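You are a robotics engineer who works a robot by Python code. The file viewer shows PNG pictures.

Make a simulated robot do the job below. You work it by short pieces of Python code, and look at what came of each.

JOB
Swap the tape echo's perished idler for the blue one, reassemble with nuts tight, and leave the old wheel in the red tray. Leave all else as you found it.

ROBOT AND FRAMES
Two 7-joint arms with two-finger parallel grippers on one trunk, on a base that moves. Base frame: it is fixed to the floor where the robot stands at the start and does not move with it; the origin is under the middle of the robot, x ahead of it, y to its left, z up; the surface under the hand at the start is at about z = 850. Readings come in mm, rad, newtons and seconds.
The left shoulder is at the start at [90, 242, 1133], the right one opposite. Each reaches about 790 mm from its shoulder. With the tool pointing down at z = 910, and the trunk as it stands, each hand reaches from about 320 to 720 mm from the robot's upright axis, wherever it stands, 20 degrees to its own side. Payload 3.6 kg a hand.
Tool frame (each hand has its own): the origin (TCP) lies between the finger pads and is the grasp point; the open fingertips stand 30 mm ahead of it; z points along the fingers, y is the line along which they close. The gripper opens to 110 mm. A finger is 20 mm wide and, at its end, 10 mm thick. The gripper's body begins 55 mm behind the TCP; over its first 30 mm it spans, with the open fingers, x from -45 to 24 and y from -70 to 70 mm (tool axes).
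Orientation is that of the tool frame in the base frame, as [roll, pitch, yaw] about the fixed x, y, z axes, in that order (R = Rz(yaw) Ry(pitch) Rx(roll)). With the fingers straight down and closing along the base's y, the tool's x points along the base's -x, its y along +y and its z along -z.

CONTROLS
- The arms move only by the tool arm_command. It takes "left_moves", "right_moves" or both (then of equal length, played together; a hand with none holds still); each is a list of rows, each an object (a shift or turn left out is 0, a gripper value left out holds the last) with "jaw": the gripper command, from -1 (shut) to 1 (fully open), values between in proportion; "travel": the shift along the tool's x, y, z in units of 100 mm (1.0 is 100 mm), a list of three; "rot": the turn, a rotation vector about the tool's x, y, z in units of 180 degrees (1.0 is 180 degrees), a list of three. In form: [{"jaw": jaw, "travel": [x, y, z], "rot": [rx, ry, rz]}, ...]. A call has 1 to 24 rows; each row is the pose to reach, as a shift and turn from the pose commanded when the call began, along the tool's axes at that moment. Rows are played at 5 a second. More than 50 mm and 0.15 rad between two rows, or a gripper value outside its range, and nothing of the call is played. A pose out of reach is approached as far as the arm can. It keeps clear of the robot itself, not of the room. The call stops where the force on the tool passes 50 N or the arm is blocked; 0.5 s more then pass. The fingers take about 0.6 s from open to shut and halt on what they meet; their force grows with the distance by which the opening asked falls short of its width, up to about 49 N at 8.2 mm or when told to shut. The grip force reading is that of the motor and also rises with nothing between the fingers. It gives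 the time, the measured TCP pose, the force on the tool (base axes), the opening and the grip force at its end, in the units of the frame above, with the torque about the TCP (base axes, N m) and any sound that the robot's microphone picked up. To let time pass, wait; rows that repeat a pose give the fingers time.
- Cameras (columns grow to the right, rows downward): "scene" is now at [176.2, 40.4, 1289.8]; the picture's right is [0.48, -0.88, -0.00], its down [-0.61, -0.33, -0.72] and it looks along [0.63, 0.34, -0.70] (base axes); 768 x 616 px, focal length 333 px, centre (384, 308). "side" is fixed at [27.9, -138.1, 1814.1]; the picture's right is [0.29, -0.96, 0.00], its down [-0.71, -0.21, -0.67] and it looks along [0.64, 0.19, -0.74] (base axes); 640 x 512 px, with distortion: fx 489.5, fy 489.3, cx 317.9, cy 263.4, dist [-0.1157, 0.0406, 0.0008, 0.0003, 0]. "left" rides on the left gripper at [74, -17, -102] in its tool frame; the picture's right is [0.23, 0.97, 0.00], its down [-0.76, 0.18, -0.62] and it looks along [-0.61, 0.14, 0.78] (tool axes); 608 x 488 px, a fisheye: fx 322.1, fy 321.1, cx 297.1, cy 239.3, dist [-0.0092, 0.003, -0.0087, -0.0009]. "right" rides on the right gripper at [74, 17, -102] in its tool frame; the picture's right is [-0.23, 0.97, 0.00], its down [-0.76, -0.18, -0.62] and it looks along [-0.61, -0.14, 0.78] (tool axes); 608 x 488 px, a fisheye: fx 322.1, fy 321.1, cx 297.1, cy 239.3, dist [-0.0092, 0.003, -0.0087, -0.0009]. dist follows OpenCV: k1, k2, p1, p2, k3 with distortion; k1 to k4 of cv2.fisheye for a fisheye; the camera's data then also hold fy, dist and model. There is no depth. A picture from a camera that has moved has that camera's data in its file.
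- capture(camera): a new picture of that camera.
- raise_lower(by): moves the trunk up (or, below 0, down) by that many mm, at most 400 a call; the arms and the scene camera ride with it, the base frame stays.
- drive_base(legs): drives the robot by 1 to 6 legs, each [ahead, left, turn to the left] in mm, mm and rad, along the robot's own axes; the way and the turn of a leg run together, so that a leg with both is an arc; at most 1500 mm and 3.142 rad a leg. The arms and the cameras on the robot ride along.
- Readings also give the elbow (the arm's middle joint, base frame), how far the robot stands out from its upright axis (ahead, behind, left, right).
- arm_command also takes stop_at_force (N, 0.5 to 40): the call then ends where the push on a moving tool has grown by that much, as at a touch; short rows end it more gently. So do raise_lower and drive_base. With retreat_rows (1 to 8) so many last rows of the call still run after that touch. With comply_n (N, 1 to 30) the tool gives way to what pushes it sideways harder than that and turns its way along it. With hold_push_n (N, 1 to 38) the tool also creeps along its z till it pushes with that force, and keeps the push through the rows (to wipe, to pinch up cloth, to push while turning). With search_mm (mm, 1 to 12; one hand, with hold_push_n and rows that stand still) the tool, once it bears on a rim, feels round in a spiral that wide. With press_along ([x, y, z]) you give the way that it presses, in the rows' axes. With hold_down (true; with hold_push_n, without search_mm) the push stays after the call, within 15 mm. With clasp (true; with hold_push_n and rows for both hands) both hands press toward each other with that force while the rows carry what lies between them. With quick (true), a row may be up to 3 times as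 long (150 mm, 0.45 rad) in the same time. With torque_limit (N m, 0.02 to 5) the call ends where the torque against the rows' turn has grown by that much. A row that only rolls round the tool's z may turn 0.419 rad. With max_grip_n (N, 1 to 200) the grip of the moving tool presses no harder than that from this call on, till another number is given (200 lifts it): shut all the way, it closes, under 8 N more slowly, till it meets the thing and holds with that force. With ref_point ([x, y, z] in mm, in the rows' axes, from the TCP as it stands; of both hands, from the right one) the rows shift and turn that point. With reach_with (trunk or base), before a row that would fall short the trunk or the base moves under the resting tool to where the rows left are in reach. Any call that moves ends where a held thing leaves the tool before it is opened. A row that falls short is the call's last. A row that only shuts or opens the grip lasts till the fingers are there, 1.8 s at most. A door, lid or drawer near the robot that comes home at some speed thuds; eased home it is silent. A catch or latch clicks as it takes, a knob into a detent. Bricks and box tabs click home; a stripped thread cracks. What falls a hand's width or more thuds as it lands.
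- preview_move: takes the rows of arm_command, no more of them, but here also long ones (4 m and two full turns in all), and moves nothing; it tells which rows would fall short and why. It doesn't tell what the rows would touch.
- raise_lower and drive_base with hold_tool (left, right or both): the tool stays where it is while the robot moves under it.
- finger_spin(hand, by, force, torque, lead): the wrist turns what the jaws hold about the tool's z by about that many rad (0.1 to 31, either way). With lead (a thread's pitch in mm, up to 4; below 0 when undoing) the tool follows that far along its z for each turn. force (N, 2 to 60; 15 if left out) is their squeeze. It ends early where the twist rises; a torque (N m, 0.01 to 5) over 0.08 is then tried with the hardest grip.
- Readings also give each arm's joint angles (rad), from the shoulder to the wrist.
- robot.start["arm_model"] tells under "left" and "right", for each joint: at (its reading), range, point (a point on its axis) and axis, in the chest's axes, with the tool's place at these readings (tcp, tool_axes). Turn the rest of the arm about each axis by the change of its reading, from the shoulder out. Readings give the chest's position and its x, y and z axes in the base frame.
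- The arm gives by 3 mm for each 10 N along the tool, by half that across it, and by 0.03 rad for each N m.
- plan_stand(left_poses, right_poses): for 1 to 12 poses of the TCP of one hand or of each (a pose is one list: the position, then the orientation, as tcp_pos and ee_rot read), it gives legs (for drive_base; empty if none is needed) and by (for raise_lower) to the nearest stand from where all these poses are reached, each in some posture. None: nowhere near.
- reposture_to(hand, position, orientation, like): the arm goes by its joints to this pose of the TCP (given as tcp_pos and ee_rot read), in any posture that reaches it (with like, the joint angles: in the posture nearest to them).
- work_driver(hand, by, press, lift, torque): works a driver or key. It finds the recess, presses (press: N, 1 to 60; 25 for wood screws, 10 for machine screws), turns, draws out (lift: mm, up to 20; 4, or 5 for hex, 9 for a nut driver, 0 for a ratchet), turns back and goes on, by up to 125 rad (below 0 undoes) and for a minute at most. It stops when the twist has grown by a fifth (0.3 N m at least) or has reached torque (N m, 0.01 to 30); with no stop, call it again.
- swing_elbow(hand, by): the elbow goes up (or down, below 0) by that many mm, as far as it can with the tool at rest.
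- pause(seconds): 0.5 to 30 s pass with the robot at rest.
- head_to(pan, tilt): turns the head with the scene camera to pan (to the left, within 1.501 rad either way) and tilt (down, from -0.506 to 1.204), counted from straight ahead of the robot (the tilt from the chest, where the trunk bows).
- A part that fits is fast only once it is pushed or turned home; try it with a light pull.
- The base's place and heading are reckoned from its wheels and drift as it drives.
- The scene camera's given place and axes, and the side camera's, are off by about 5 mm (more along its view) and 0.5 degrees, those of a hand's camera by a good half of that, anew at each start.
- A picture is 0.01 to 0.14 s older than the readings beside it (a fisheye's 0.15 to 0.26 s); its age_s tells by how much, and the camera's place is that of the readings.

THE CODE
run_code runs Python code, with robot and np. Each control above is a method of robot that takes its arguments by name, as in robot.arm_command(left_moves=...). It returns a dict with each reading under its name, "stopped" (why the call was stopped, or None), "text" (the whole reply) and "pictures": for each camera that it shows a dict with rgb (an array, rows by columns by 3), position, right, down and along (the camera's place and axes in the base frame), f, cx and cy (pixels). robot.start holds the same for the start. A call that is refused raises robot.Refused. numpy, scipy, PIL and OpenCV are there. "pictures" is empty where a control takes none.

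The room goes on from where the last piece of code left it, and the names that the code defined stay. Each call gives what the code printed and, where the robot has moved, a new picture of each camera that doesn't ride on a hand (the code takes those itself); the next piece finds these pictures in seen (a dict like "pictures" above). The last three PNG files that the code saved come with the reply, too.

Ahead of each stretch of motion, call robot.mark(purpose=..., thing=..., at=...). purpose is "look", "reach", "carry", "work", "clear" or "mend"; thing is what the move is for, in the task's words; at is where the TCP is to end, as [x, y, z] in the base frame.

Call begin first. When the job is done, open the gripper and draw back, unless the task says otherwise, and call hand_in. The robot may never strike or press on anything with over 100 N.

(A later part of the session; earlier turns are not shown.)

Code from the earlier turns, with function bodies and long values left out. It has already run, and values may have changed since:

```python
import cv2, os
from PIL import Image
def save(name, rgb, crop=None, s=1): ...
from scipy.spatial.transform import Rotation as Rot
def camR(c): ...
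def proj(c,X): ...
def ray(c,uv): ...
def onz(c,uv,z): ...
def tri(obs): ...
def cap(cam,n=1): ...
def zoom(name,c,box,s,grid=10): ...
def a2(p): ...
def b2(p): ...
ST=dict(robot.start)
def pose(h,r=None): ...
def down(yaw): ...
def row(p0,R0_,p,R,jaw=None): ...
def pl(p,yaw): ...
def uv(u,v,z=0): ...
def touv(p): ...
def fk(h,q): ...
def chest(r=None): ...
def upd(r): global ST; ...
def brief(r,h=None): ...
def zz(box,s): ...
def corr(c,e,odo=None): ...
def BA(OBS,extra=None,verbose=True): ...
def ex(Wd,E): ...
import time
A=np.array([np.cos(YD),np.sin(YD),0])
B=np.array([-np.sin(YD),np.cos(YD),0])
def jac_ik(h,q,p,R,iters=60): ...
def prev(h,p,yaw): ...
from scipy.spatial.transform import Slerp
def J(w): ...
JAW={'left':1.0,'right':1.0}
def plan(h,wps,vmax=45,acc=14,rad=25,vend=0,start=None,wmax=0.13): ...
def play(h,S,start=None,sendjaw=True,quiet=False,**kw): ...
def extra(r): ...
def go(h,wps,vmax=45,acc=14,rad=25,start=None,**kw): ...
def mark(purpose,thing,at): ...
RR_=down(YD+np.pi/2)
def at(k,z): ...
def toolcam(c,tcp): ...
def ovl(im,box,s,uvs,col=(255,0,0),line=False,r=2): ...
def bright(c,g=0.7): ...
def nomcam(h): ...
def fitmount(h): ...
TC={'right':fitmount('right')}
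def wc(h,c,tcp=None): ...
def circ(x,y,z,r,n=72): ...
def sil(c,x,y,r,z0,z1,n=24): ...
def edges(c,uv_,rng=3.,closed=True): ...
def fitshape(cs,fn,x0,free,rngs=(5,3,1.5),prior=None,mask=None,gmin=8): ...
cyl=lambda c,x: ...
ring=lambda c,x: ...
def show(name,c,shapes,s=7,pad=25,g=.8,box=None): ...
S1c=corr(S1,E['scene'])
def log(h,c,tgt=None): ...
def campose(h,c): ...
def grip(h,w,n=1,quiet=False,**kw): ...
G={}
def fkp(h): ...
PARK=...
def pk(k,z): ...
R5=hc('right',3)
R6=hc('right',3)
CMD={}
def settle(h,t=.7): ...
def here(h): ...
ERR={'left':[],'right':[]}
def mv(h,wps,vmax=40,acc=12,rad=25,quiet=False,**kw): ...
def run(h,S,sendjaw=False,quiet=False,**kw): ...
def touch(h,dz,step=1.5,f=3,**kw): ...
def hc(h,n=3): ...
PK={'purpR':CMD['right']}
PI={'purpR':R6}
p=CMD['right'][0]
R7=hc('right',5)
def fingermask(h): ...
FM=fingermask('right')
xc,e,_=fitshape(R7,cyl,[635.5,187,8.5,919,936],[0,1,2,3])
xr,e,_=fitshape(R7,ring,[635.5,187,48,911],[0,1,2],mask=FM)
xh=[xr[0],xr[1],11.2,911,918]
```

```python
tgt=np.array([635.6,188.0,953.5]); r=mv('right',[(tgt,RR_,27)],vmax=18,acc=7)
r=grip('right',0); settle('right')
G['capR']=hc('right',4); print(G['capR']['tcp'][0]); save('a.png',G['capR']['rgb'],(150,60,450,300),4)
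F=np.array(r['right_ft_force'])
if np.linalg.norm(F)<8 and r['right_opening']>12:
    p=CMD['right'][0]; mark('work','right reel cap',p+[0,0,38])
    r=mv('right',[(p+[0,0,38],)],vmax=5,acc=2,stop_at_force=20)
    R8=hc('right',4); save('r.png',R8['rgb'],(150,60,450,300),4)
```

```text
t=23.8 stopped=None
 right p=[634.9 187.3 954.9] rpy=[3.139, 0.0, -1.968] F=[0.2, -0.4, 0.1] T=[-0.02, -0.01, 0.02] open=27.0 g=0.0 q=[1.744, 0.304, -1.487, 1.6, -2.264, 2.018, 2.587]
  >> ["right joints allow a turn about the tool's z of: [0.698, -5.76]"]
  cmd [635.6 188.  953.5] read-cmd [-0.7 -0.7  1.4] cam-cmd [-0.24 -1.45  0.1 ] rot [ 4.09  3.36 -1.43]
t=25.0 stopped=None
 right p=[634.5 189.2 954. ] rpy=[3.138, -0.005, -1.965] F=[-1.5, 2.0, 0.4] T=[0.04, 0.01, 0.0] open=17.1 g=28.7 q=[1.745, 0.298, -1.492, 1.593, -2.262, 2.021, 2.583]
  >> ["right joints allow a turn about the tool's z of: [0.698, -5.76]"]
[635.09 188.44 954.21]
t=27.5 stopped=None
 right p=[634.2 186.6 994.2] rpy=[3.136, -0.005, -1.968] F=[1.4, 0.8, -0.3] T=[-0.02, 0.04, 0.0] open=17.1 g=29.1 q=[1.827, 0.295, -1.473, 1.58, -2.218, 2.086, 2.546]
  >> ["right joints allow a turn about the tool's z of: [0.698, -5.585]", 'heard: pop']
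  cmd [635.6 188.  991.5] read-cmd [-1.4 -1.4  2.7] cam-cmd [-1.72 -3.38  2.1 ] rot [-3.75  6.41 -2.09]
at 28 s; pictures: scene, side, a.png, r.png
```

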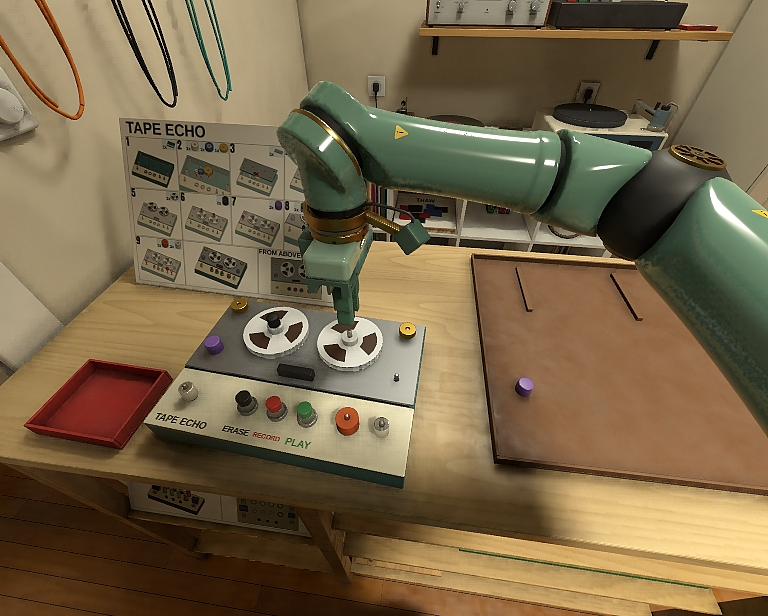

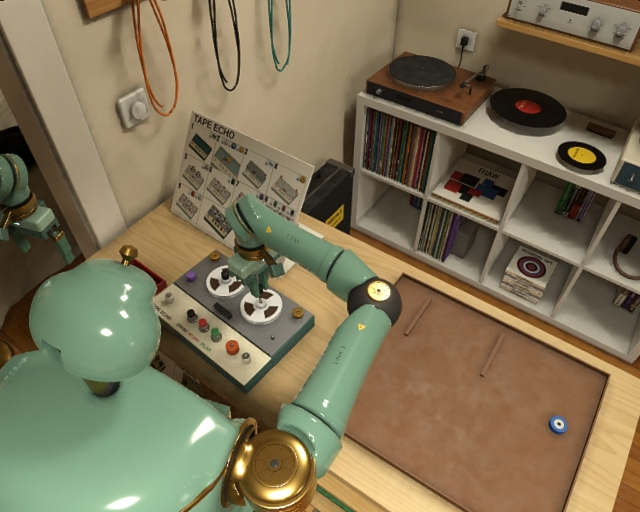

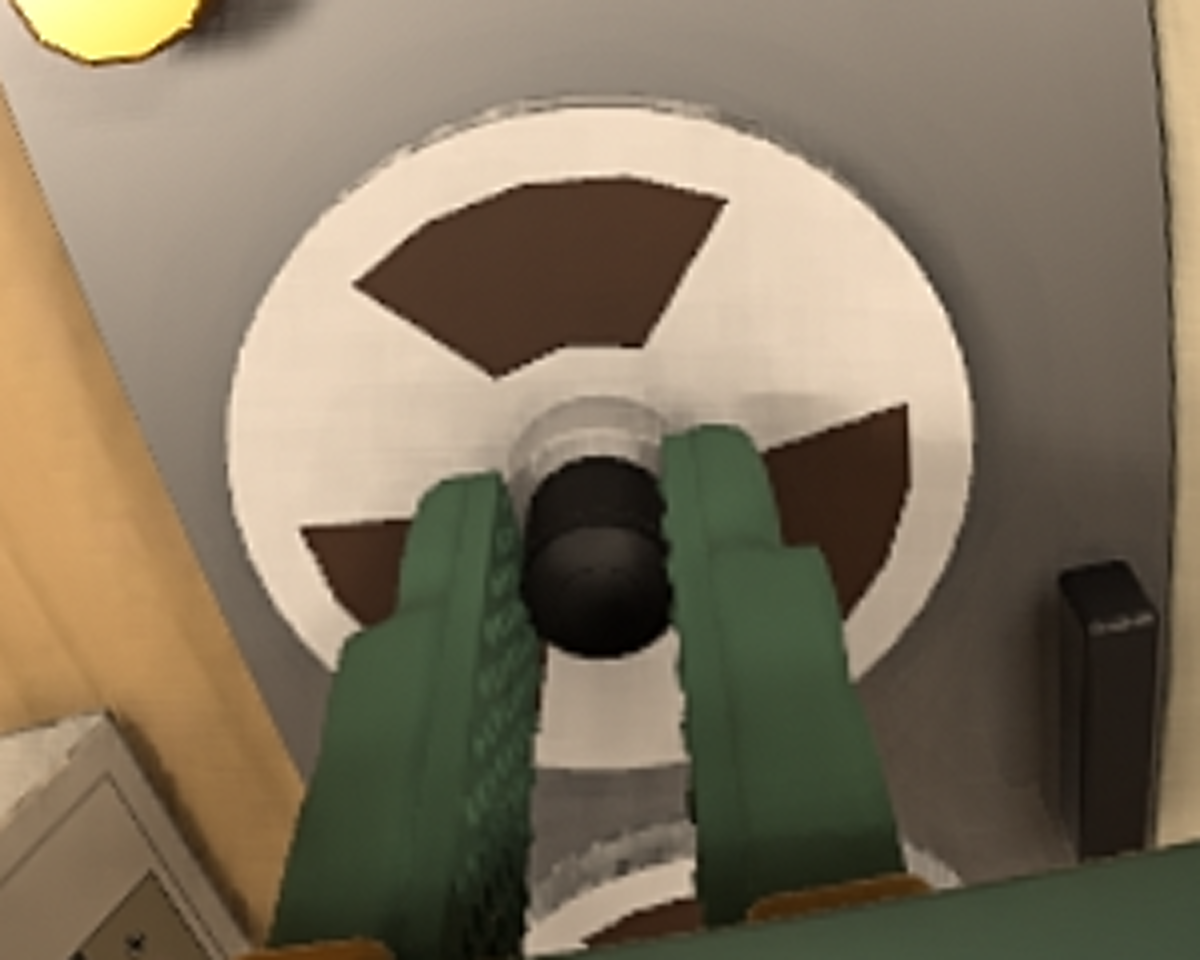

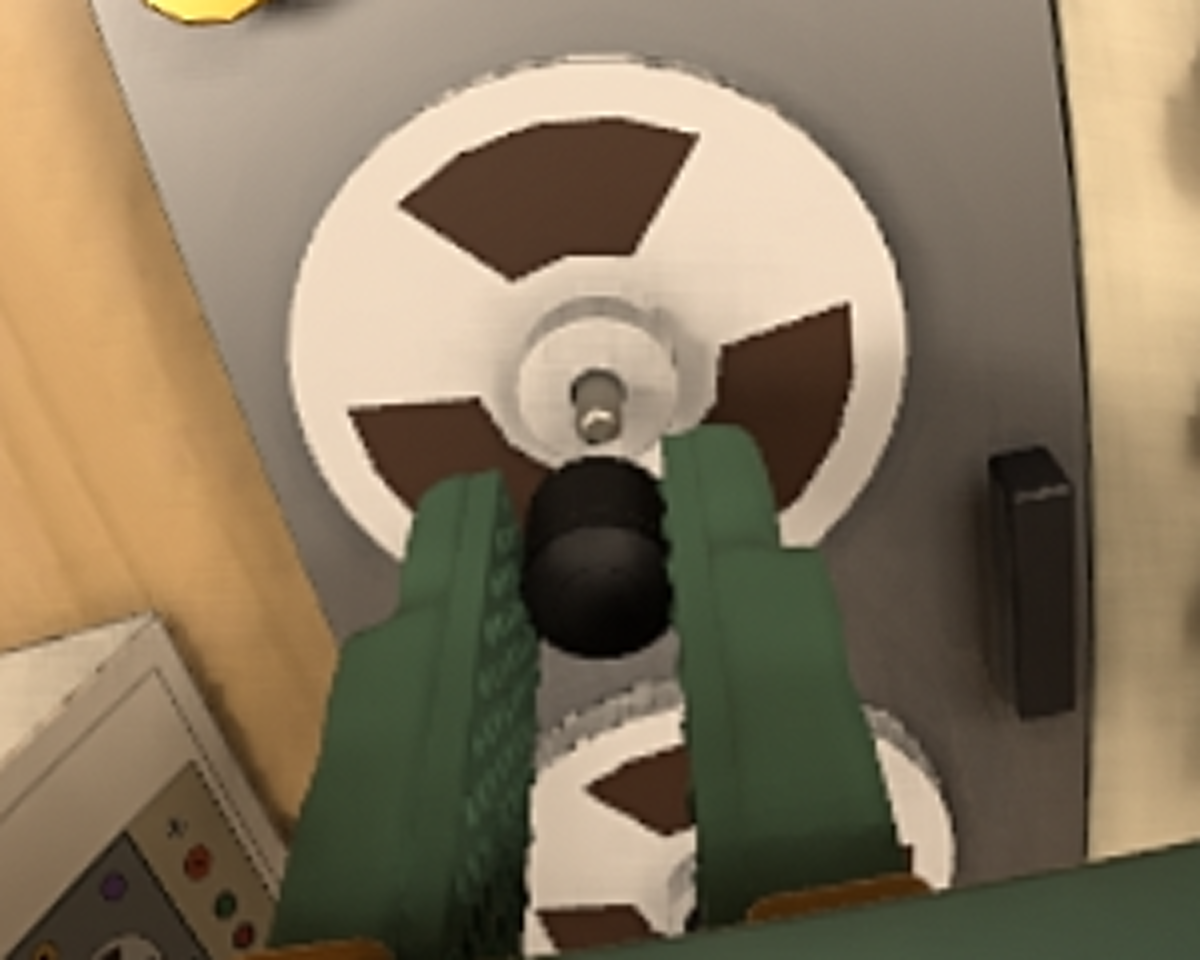

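```python
def park(h,k,thing,ztouch,zup,R,rad=60,above=6):
    mark('carry',thing,pk(k,ztouch)); p=CMD[h][0]
    w=[(pk(k,max(zup,p[2])),R),(pk(k,ztouch+above),)]
    if zup>p[2]+3: w=[(np.r_[p[:2],zup],)]+w
    r=mv(h,w,rad=rad,quiet=True)
    if r['stopped']: print(r['text']); return r
    r=touch(h,-above-7); PK[k]=CMD[h]; PI[k]=hc(h,3); return r
r=park('right','capR','right reel cap',888,990,RR_)
save('a.png',PI['capR']['rgb'],(150,60,450,300),3)
if r['stopped'] and r['right_ft_force'][2]>0.5:
    p=CMD['right'][0]; mark('clear','right reel cap',p+[0,0,40]); grip('right',28,quiet=True)
    mark('reach','left reel cap',at('capL',953))
    t=np.array([681.3,294.3,0])
    r=mv('right',[(p+[0,0,115],RR_),(t+[0,0,1003],RR_),(t+[0,0,980],)],rad=[75,20])
    R9=hc('right',5); save('r.png',R9['rgb'],(100,40,500,320),3)
    xcL,e,_=fitshape(R9,cyl,[*t[:2],8.8,920.5,936],[0,1,2,3]); print('cap',xcL,e)
    xrL,e,_=fitshape(R9,ring,[*t[:2],47.2,911],[0,1,2],mask=FM); print('reel',xrL,e,R9['tcp'][0])
```

```text
t=32.8 stopped=stopped in row 9 (right hand): the force on the tool changed by as much as was asked; the commanded pose now lies on the row's line, as far along as the tool got
 right p=[ 519.3 -103.3  887.5] rpy=[3.139, -0.007, -1.965] F=[-0.1, -0.9, 1.8] T=[-0.01, -0.06, 0.02] open=17.1 g=28.5 q=[1.611, 1.33, -1.59, 2.238, -2.253, 1.763, 2.334]
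  >> ["right joints allow a turn about the tool's z of: [0.698, -5.411]", "stopped in row 9 (right hand): the force on the tool changed by as much as was asked; the commanded pose now lies on the row's line, as far along as the tool got"]
  cmd [ 520.1  -103.64  887.5 ] read-cmd [-0.8   0.34  0.  ] cam-cmd [-0.95 -0.36 -0.28] rot [-4.07  5.51 -1.85]
t=37.0 stopped=None
 right p=[680.9 295.5 977.7] rpy=[3.139, -0.007, -1.969] F=[0.2, -0.3, 0.2] T=[-0.03, -0.04, 0.01] open=28.3 g=0.0 q=[1.817, -0.129, -1.517, 0.976, -2.227, 2.016, 2.402]
  >> ["right joints allow a turn about the tool's z of: [0.873, -5.411]"]
  cmd [681.3 294.3 980. ] read-cmd [-0.4  1.2 -2.3] cam-cmd [ 0.05  0.73 -2.2 ] rot [-3.93  3.69 -3.56]
cap [678.73 293.84   8.56 921.3  936.  ] 0.18115836418339476
reel [678.76 293.87  45.9  911.  ] 0.15204387680338613 [681.12 295.27 977.75]
at 37 s; pictures: scene, side, a.png, r.png
```

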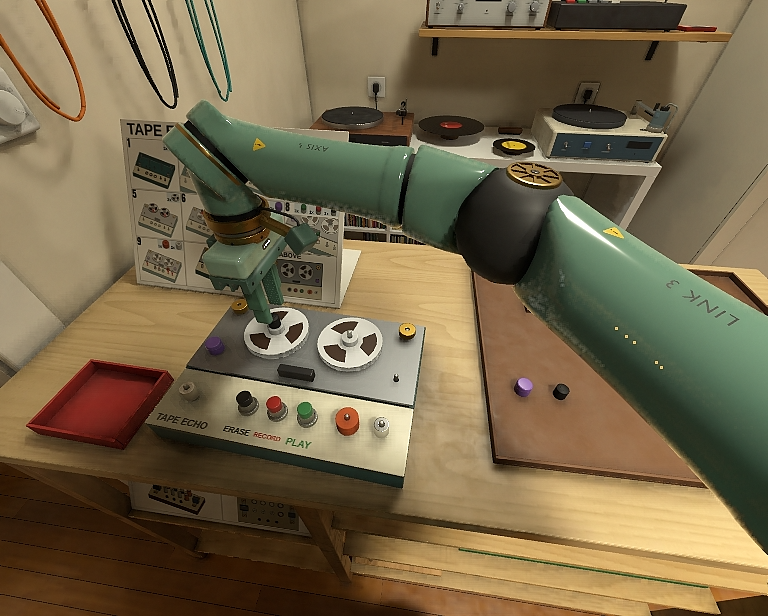

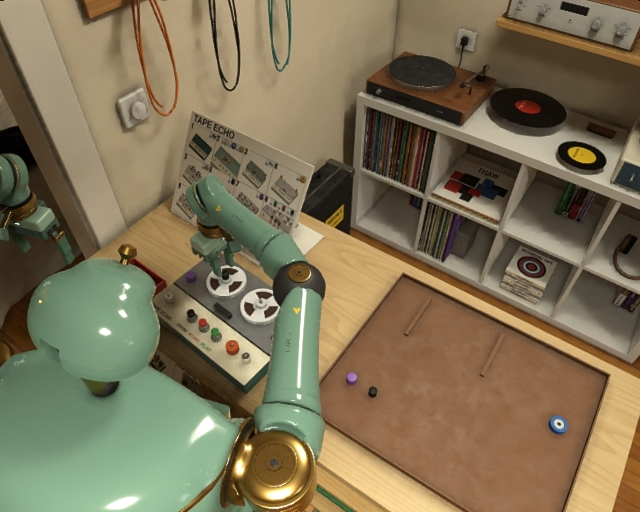

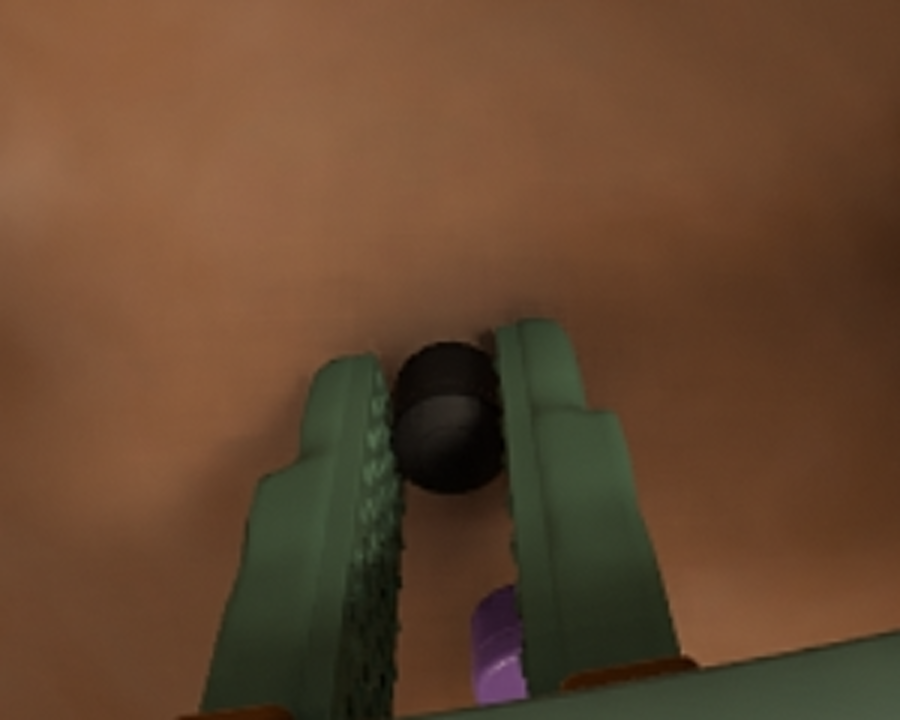

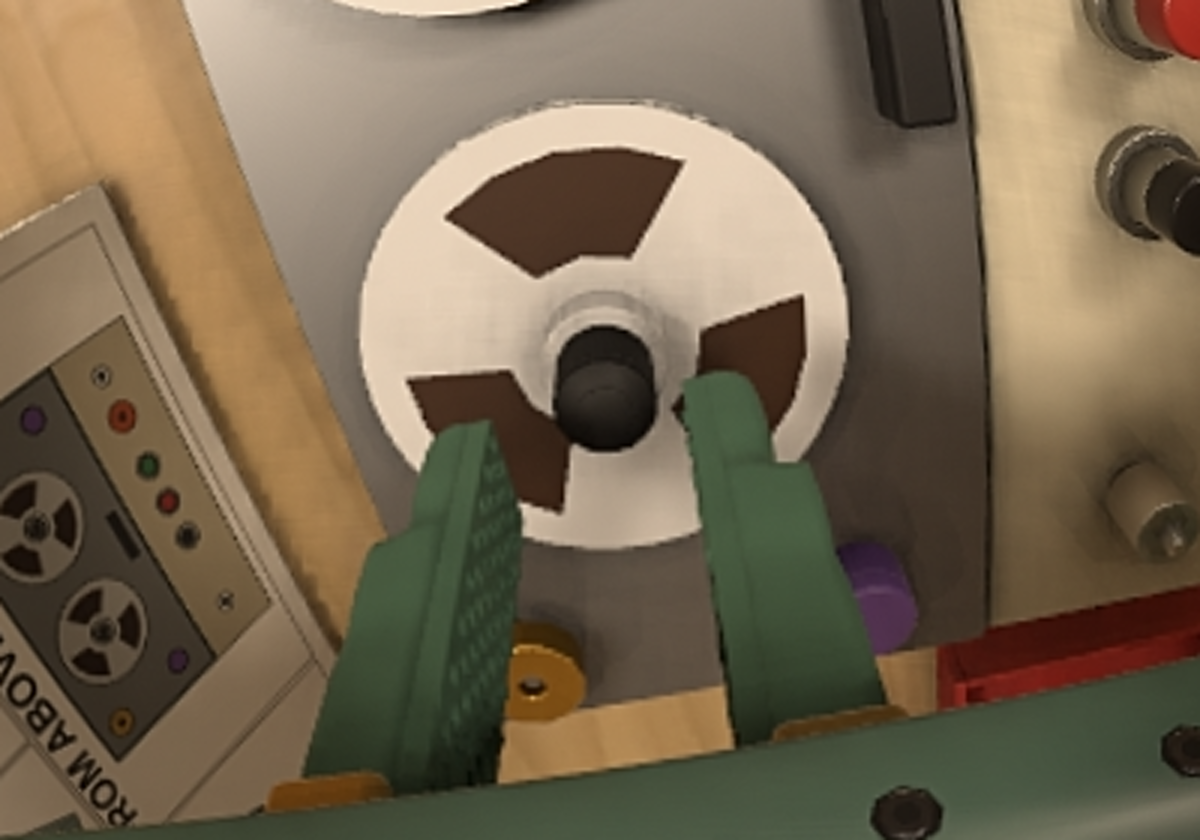

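```python
R9b=hc('right',5); print(R9b['tcp'][0],R9b['read'][0],fkp('right')[0],ST['chest position'],ST['chest axes'])
for nm,c,xy in [('R7',R7,(635,187.3)),('G',G['capR'],(635,187.3)),('R8',R8,(635,187.3)),('R9',R9,(679,294)),('R9b',R9b,(679,294))]:
    x,e,_=fitshape(c,ring,[*xy,47,911],[0,1,2],mask=FM); x2_,e,_=fitshape(c,ring,[x[0],x[1],47,911],[0,1,3],mask=FM,rngs=(5,3,2,1.5)); print(nm,x,x2_,e,c['tcp'][0],c['cmd'][0])
print(np.abs(R9b['rgb'].astype(float)-R9['rgb']).mean())
Image.fromarray(np.hstack([R7['rgb'],R9b['rgb']])).save('a.png')
S2=cap('scene',4); print({k:v for k,v in S2.items() if k!='rgb'})
zoom('b.png',S2,(190,220,440,400),5)
```

```text
[681.12 295.27 977.75] [680.9 295.5 977.7] [680.6  296.15 978.76] [202.2, 227.2, 1136.6] [[0.9804, -0.0025, -0.1969], [0.0025, 1.0, -0.0002], [0.1969, -0.0003, 0.9804]]
R7 [634.99 187.28  47.26 911.  ] [634.76 186.93  47.   911.97] 0.1661244254940861 [635.54 186.46 985.37] [636.45 187.59 985.  ]
G [635.21 189.34  47.1  911.  ] [635.12 189.21  47.   911.3 ] 0.1393770730577502 [635.09 188.44 954.21] [635.6 188.  953.5]
R8 [634.91 187.58  47.26 911.  ] [634.67 187.24  47.   911.99] 0.11408446751310353 [634.04 185.61 993.9 ] [635.6 188.  991.5]
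R9 [678.76 293.87  45.9  911.  ] [679.72 295.28  47.   907.02] 0.15102458934624702 [681.12 295.27 977.75] [681.3 294.3 980. ]
R9b [678.76 293.87  45.9  911.  ] [679.72 295.29  47.   907.02] 0.1469293344723921 [681.12 295.27 977.75] [681.3 294.3 980. ]
2.8736979166666665
{'position': array([ 315.5,  209.6, 1289.1]), 'right': array([-0.2 , -0.98,  0.  ]), 'down': array([-0.69,  0.14, -0.71]), 'along': array([ 0.69, -0.14, -0.7 ]), 'f': 333.4, 'cx': 384.0, 'cy': 308.0, 'age_s': 0.032}
at 37 s; pictures: a.png, b.png
```

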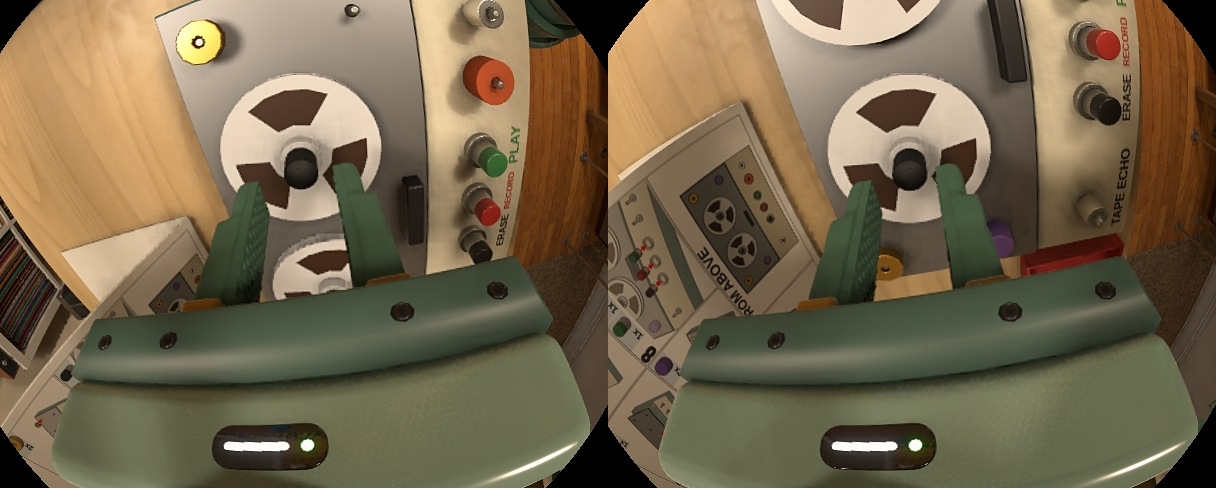

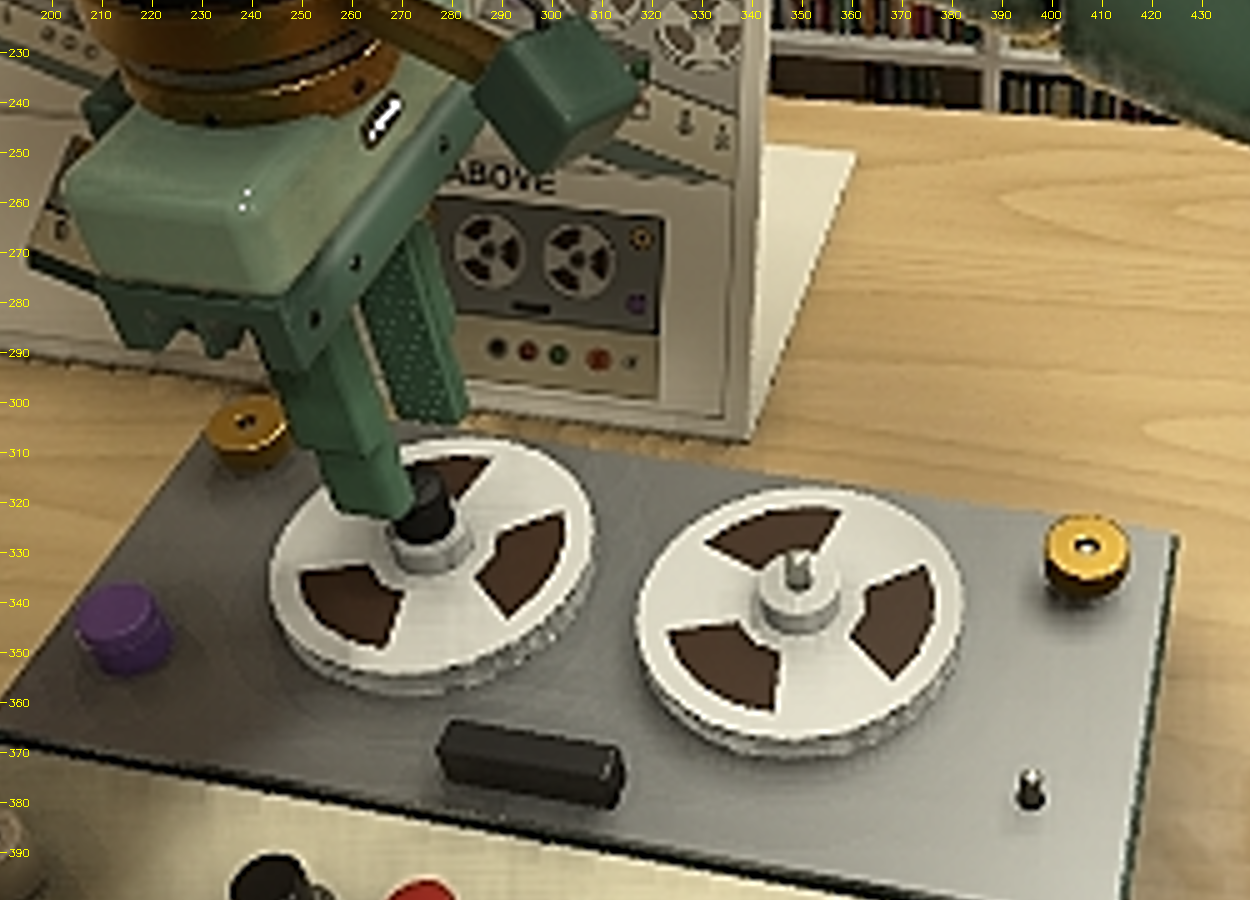

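```python
def intool(c,X): p,R=c['tcp']; return R.inv().apply(np.array(X)-p)
def reelfit(c,xy,z=911):
    x,e,_=fitshape(c,ring,[*xy,47,z],[0,1,3],mask=FM,rngs=(8,5,3,1.5)); X=np.array([x[0],x[1],x[3]]); return X,intool(c,X),e
print('ref',reelfit(G['capR'],(635,189)))
tgt=np.array([679.9,294.6,951.5]); r=mv('right',[(tgt,RR_,27)],vmax=15,acc=7)
R10=hc('right',4); print(reelfit(R10,(679.7,295.3),908)); save('r.png',R10['rgb'],(150,60,450,300),4)
```

```text
ref (array([635.12, 189.21, 911.3 ]), array([-0.95,  0.11, 42.91]), 0.1393760781477567)
t=38.3 stopped=None
 right p=[678.6 296.2 949.6] rpy=[3.138, -0.006, -1.967] F=[-0.7, 0.0, -0.6] T=[0.04, -0.01, 0.01] open=26.9 g=0.1 q=[1.759, -0.117, -1.525, 1.005, -2.246, 1.967, 2.442]
  >> ["right joints allow a turn about the tool's z of: [0.698, -5.411]"]
  cmd [679.9 294.6 951.5] read-cmd [-1.3  1.6 -1.9] cam-cmd [-1.35 -0.38 -2.37] rot [-2.76  4.74 -2.12]
(array([679.36, 296.2 , 910.68]), array([-1.42, -0.47, 38.68]), 0.12306635903825498)
at 38 s; pictures: scene, side, r.png
```

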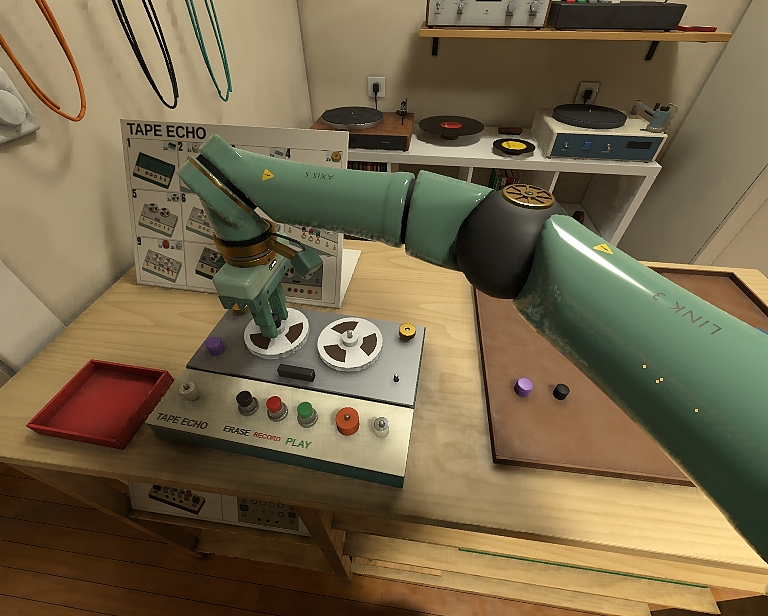

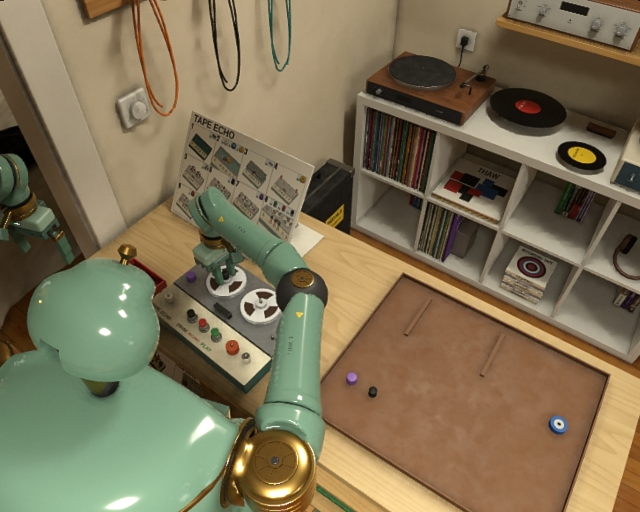

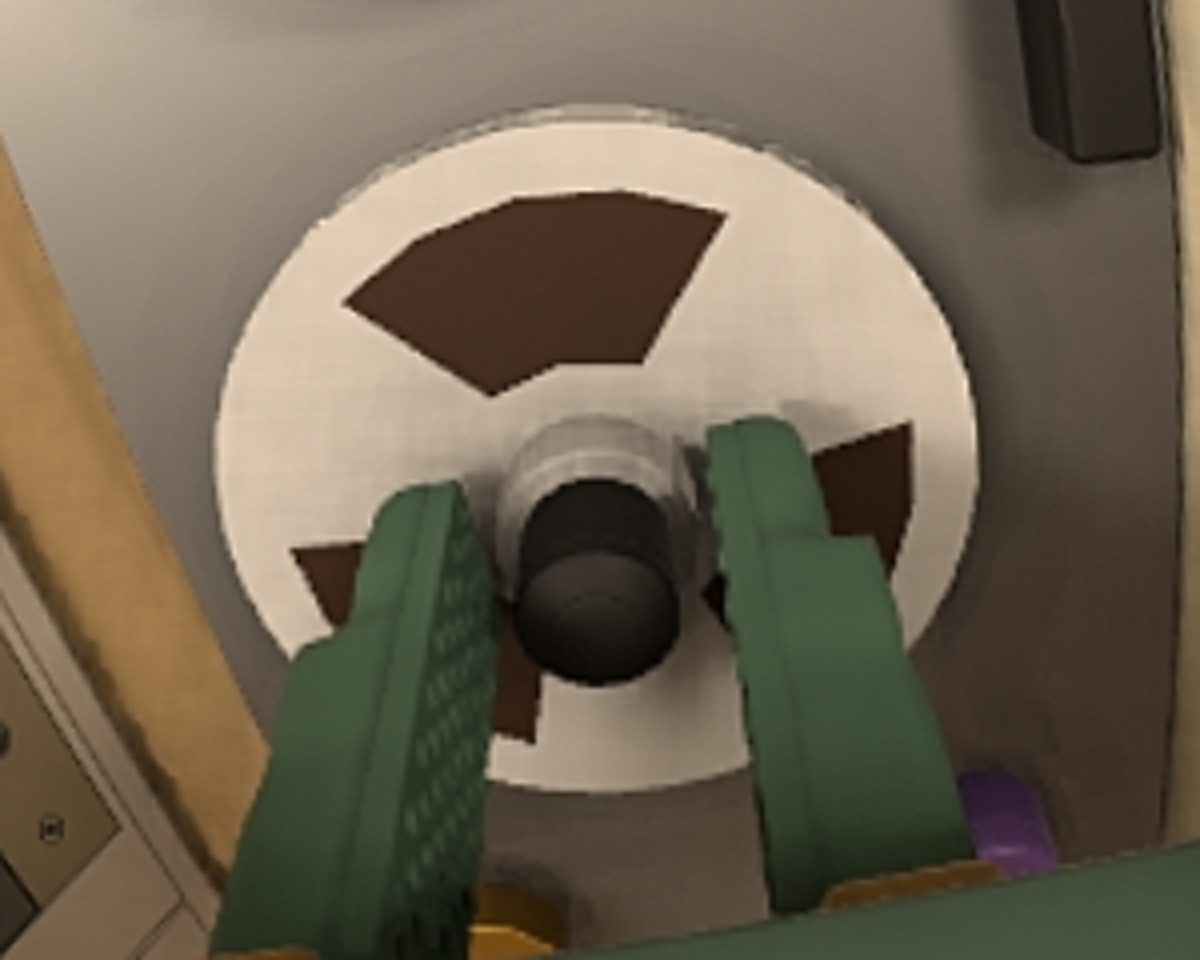

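```python
def plan(h,wps,vmax=45,acc=14,rad=25,vend=0,start=None,wmax=0.13,tail=True):
    p0,R0_=start or pose(h); Ps=[p0];Rs=[R0_];Js=[JAW[h]]
    for w in wps:
        Ps.append(np.array(w[0],float)); Rs.append(w[1] if len(w)>1 and w[1] is not None else Rs[-1]); Js.append(J(w[2]) if len(w)>2 and w[2] is not None else Js[-1])
    n=len(Ps)-1; L=[np.linalg.norm(Ps[i+1]-Ps[i]) for i in range(n)]
    tt=np.linspace(0,n,400*n+1); Pp=np.array([np.interp(tt,range(n+1),[p[k] for p in Ps]) for k in range(3)]).T
    for i in range(1,n):
        r=rad[i-1] if np.ndim(rad) else rad
        a=min(r,L[i-1]*(.5 if i>1 else .95))/max(L[i-1],1e-6); b=min(r,L[i]*(.5 if i<n-1 else .95))/max(L[i],1e-6)
        if r<=0 or a*b==0: continue
        m=(tt>i-a)&(tt<i+b); s=np.where(tt[m]<i,.5*(tt[m]-i+a)/a,.5+.5*(tt[m]-i)/b)[:,None]
        Pp[m]=(1-s)**2*(Ps[i]+(Ps[i-1]-Ps[i])*a)+2*s*(1-s)*Ps[i]+s**2*(Ps[i]+(Ps[i+1]-Ps[i])*b)
    sl=Slerp(range(n+1),Rot.concatenate(Rs)); RR=sl(tt)
    ds=np.maximum(np.linalg.norm(np.diff(Pp,axis=0),axis=1),(RR[:-1].inv()*RR[1:]).magnitude()*vmax/wmax)+1e-6; s=np.r_[0,np.cumsum(ds)]
    sm=(s[1:]+s[:-1])/2; v=np.minimum(vmax,np.minimum(np.sqrt(2*acc*sm),np.sqrt(2*acc*(s[-1]-sm)+vend**2)))
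    if tail: v=np.minimum(v,0.9*(s[-1]-sm)+0.5+vend)
    t=np.r_[0,np.cumsum(ds/v)]
    N=max(1,int(np.ceil(t[-1]))); ti=np.interp(np.arange(1,N+1)*t[-1]/N,t,tt)
    return [(np.array([np.interp(x,tt,Pp[:,k]) for k in range(3)]),sl(min(x,n)),float(np.interp(x,range(n+1),Js))) for x in ti]
tgt=CMD['right'][0]+[0,0,3.0]+0.8*B+0.4*A
r=mv('right',[(tgt,RR_,23)],vmax=5,acc=3)
r=grip('right',0); settle('right')
G['capL']=hc('right',4); print(reelfit(G['capL'],(679.7,295.3))); save('a.png',G['capL']['rgb'],(150,60,450,300),3)
F=np.array(r['right_ft_force'])
if np.linalg.norm(F)<8 and 15<r['right_opening']<19:
    p=CMD['right'][0]; mark('work','left reel cap',p+[0,0,38])
    r=mv('right',[(p+[0,0,38],)],vmax=5,acc=2,stop_at_force=20)
    R11=hc('right',4); save('r.png',R11['rgb'],(150,60,450,300),3); print(reelfit(R11,(679.7,295.3)))
```

```text
t=39.6 stopped=None
 right p=[679.6 295.9 952.6] rpy=[3.138, -0.006, -1.966] F=[-0.5, -0.6, 0.2] T=[0.0, -0.03, -0.02] open=23.0 g=0.1 q=[1.768, -0.12, -1.525, 0.997, -2.241, 1.974, 2.433]
  >> ["right joints allow a turn about the tool's z of: [0.698, -5.411]"]
  cmd [680.58 295.18 954.5 ] read-cmd [-0.98  0.72 -1.9 ] cam-cmd [-1.13 -1.14 -0.94] rot [-5.68  6.98  0.84]
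t=40.2 stopped=None
 right p=[679.9 295.5 952.8] rpy=[3.141, -0.003, -1.967] F=[1.4, -1.3, 1.1] T=[0.0, -0.01, 0.0] open=17.0 g=32.3 q=[1.766, -0.117, -1.524, 1.004, -2.243, 1.97, 2.438]
  >> ["right joints allow a turn about the tool's z of: [0.698, -5.411]"]
(array([679.92, 295.17, 909.96]), array([-0.79,  0.05, 42.9 ]), 0.09456493420310629)
t=42.7 stopped=None
 right p=[680.8 295.1 991.5] rpy=[3.137, -0.004, -1.967] F=[0.1, 0.1, -0.1] T=[-0.01, 0.01, -0.01] open=17.0 g=31.9 q=[1.841, -0.124, -1.515, 0.983, -2.21, 2.03, 2.398]
  >> ["right joints allow a turn about the tool's z of: [0.873, -5.411]", 'heard: pop']
  cmd [680.58 295.18 992.5 ] read-cmd [ 0.22 -0.08 -1.  ] cam-cmd [-0.7  -1.25 -2.28] rot [-0.95  5.2  -1.55]
(array([680.36, 295.05, 912.65]), array([-0.78, -0.16, 78.21]), 0.1257243271451142)
at 43 s; pictures: scene, side, a.png, r.png
```

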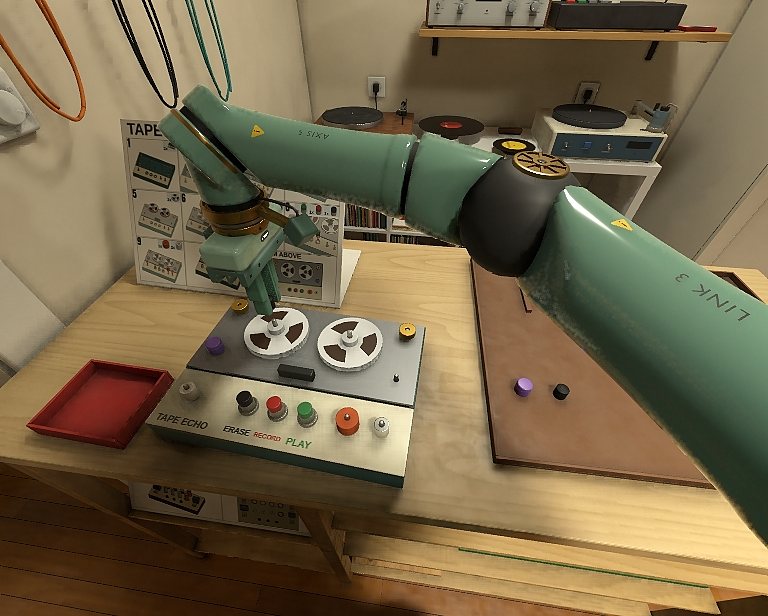

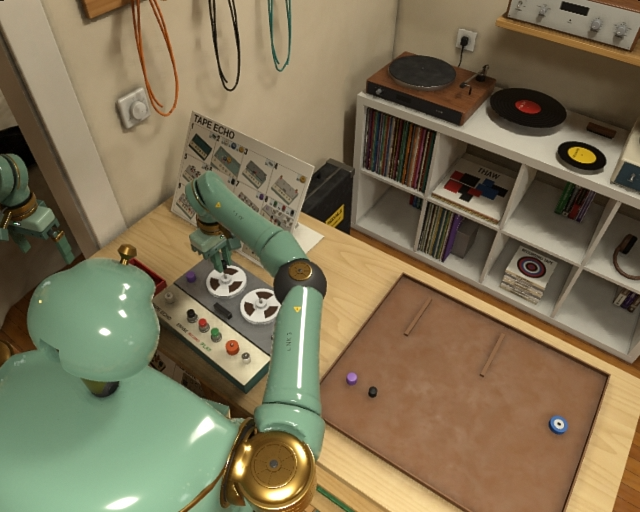

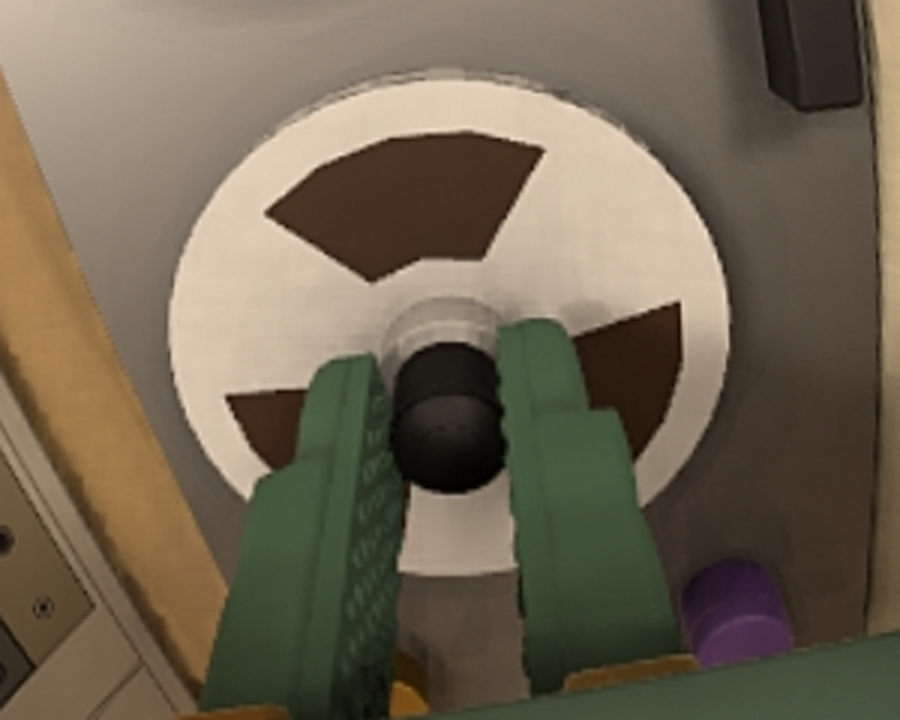

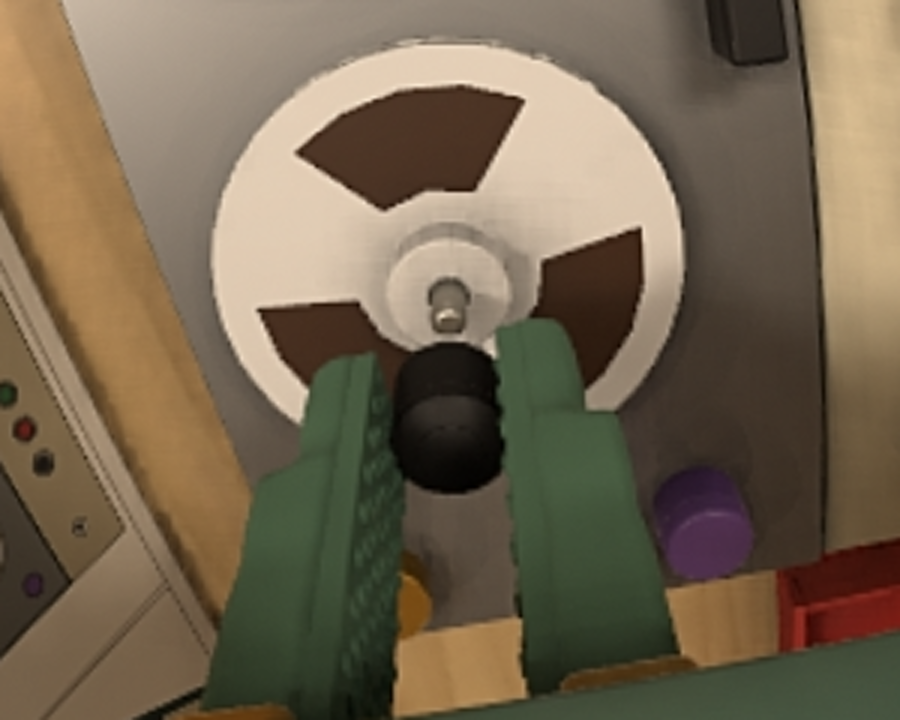

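```python
r=park('right','capL','left reel cap',888,990,RR_,above=5)
if r['stopped'] and r['right_ft_force'][2]>0.3:
    p=CMD['right'][0]; mark('clear','left reel cap',p+[0,0,40]); grip('right',28,quiet=True)
    t=np.array([635.7,188.2,0]); mark('reach','right reel',t+[0,0,942])
    r=mv('right',[(p+[0,0,110],RR_),(t+[0,0,998],RR_,36),(t+[0,0,950],)],rad=[75,25])
    R12=hc('right',4); save('r.png',R12['rgb'],(150,60,450,300),4); print(reelfit(R12,(635,187.5)))
```

```text
t=48.7 stopped=stopped in row 6 (right hand): the force on the tool changed by as much as was asked; the commanded pose now lies on the row's line, as far along as the tool got
 right p=[ 499.6 -154.8  887.5] rpy=[3.137, -0.004, -1.967] F=[-0.5, -0.3, 2.2] T=[0.02, -0.01, -0.02] open=17.0 g=32.2 q=[1.59, 1.499, -1.588, 2.225, -2.222, 1.716, 2.176]
  >> ["right joints allow a turn about the tool's z of: [0.698, -5.061]", "stopped in row 6 (right hand): the force on the tool changed by as much as was asked; the commanded pose now lies on the row's line, as far along as the tool got"]
  cmd [ 501.84 -155.52  887.5 ] read-cmd [-2.24  0.72  0.  ] cam-cmd [-1.27 -1.1  -1.73] rot [-2.91  5.94 -2.76]
t=52.9 stopped=None
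 right p=[634.2 188.  948.8] rpy=[3.139, -0.006, -1.967] F=[0.0, -0.5, 0.5] T=[0.01, 0.01, -0.01] open=36.0 g=0.0 q=[1.691, 0.295, -1.457, 1.593, -2.328, 2.051, 2.567]
  >> ["right joints allow a turn about the tool's z of: [0.698, -5.76]"]
  cmd [635.7 188.2 950. ] read-cmd [-1.5 -0.2 -1.2] cam-cmd [-2.28 -0.87 -1.03] rot [-2.9   3.69 -1.4 ]
(array([634.45, 187.97, 910.05]), array([-0.72, -0.56, 38.82]), 0.17162392138515264)
at 53 s; pictures: scene, side, r.png
```

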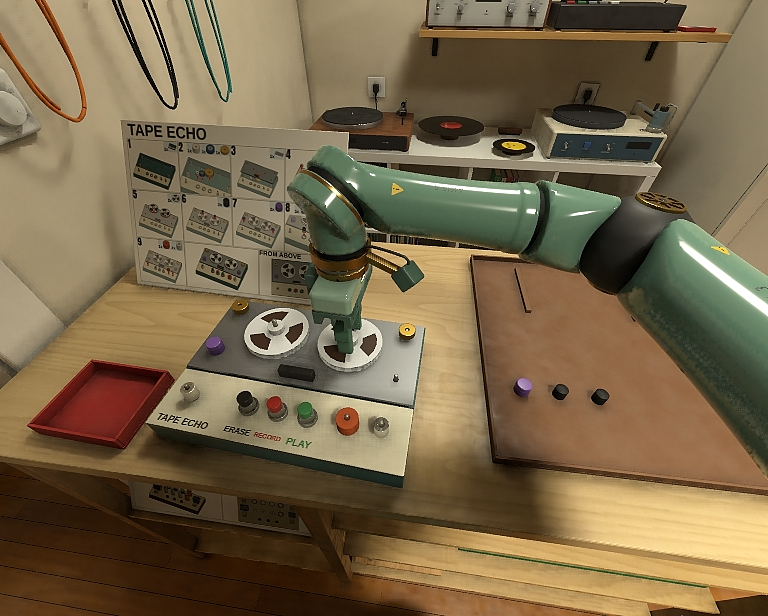

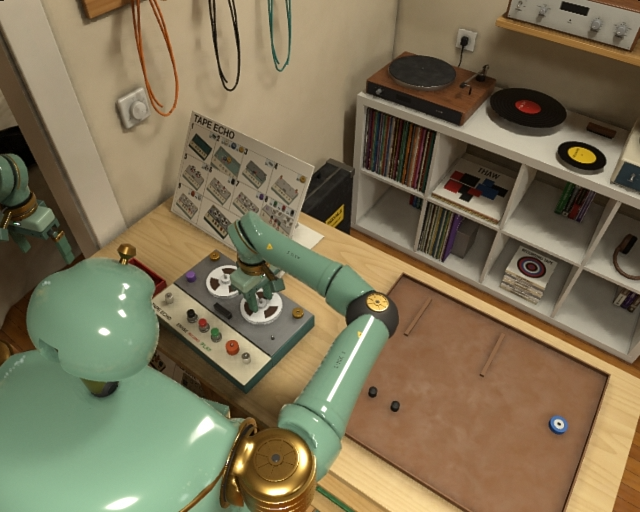

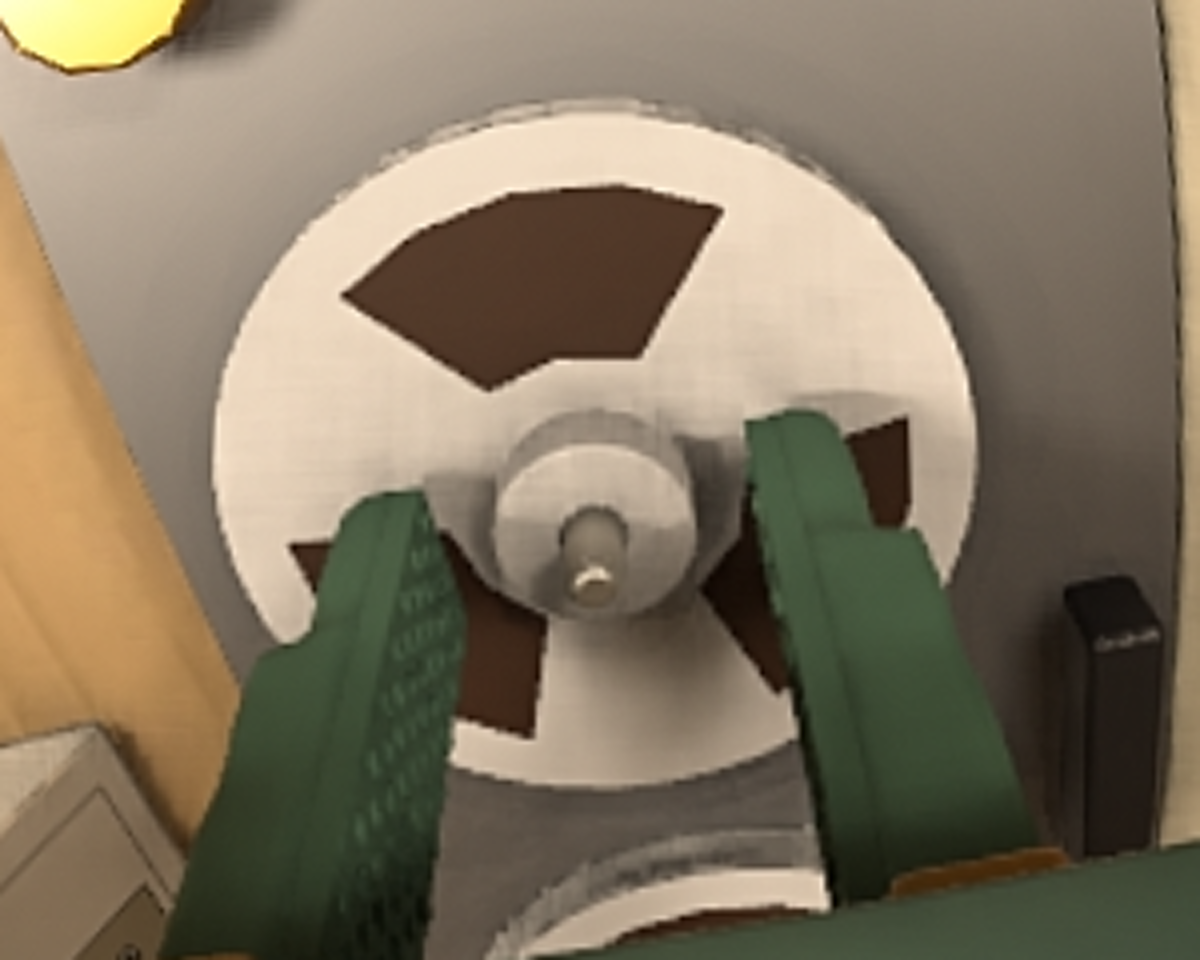

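```python
def rebias(h,n0=0):
    e=np.mean([(.5*(a+b),c) for a,b,c in ERR[h][n0:]],0); print('bias',e); dR=Rot.from_rotvec(e[1]/1e3)
    CMD[h]=(CMD[h][0]+e[0],dR*CMD[h][1]); ERR[h].clear(); return e
e=rebias('right')
for k in PK: PK[k]=(PK[k][0]+e[0],RR_)
def nudge(h,c,d):
    """target = commanded pose + a shift given in the tool's axes"""
    return CMD[h][0]+c['tcp'][1].apply(d)
tgt=nudge('right',R12,[-0.5,-0.5,38.82-31.5]); r=mv('right',[(tgt,RR_,30)],vmax=5,acc=3,stop_at_force=4)
R13=hc('right',3); X,d,e=reelfit(R13,(635,187.5)); print(X,d,e)
if 30<d[2]<33:
    r=grip('right',0); settle('right')
    G['reelR']=hc('right',4); print(reelfit(G['reelR'],(635,187.5))); save('a.png',G['reelR']['rgb'],(150,60,450,300),3)
    if np.linalg.norm(r['right_ft_force'])<8 and r['right_opening']>19:
        p=CMD['right'][0]; mark('work','right reel',p+[0,0,48])
        r=mv('right',[(p+[0,0,48],)],vmax=5,acc=2,stop_at_force=12)
        R14=hc('right',4); save('r.png',R14['rgb'],(150,20,450,300),3); print(reelfit(R14,(635,187.5),959))
```

```text
bias [[-1.07 -0.59 -0.32]
 [-2.51  5.06 -1.78]]
t=54.2 stopped=None
 right p=[635.6 188.7 941.9] rpy=[-3.138, 0.005, -1.967] F=[-0.3, -0.4, 0.0] T=[-0.01, 0.0, 0.0] open=30.8 g=0.1 q=[1.676, 0.298, -1.457, 1.599, -2.34, 2.032, 2.578]
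  >> ["right joints allow a turn about the tool's z of: [0.698, -5.76]"]
  cmd [635.25 187.85 942.35] read-cmd [ 0.35  0.85 -0.45] cam-cmd [ 0.4  -0.82 -1.36] rot [ 4.35 -5.32 -4.72]
[636.11 187.23 909.52] [ 0.57 -0.59 31.92] 0.1291141912503931
t=55.3 stopped=None
 right p=[636.1 188.2 940.6] rpy=[-3.139, 0.004, -1.969] F=[-0.6, -0.5, 0.7] T=[0.0, -0.02, 0.01] open=22.6 g=28.8 q=[1.676, 0.295, -1.457, 1.593, -2.339, 2.032, 2.576]
  >> ["right joints allow a turn about the tool's z of: [0.698, -5.76]"]
(array([636.17, 187.53, 909.66]), array([ 0.1 ,  0.17, 31.12]), 0.09187247922335202)
t=58.1 stopped=None
 right p=[635.2 188.9 989.5] rpy=[-3.139, 0.004, -1.969] F=[-0.3, -0.8, 0.0] T=[0.01, 0.04, 0.0] open=22.6 g=29.3 q=[1.775, 0.293, -1.435, 1.585, -2.286, 2.108, 2.538]
  >> ["right joints allow a turn about the tool's z of: [0.698, -5.585]"]
  cmd [635.25 187.85 990.35] read-cmd [-0.05  1.05 -0.85] cam-cmd [-0.3  -0.9  -0.11] rot [ 2.75 -4.09 -5.18]
(array([634.96, 187.95, 958.79]), array([ 0.14,  0.19, 31.09]), 0.148246204690331)
at 58 s; pictures: scene, side, a.png, r.png
```

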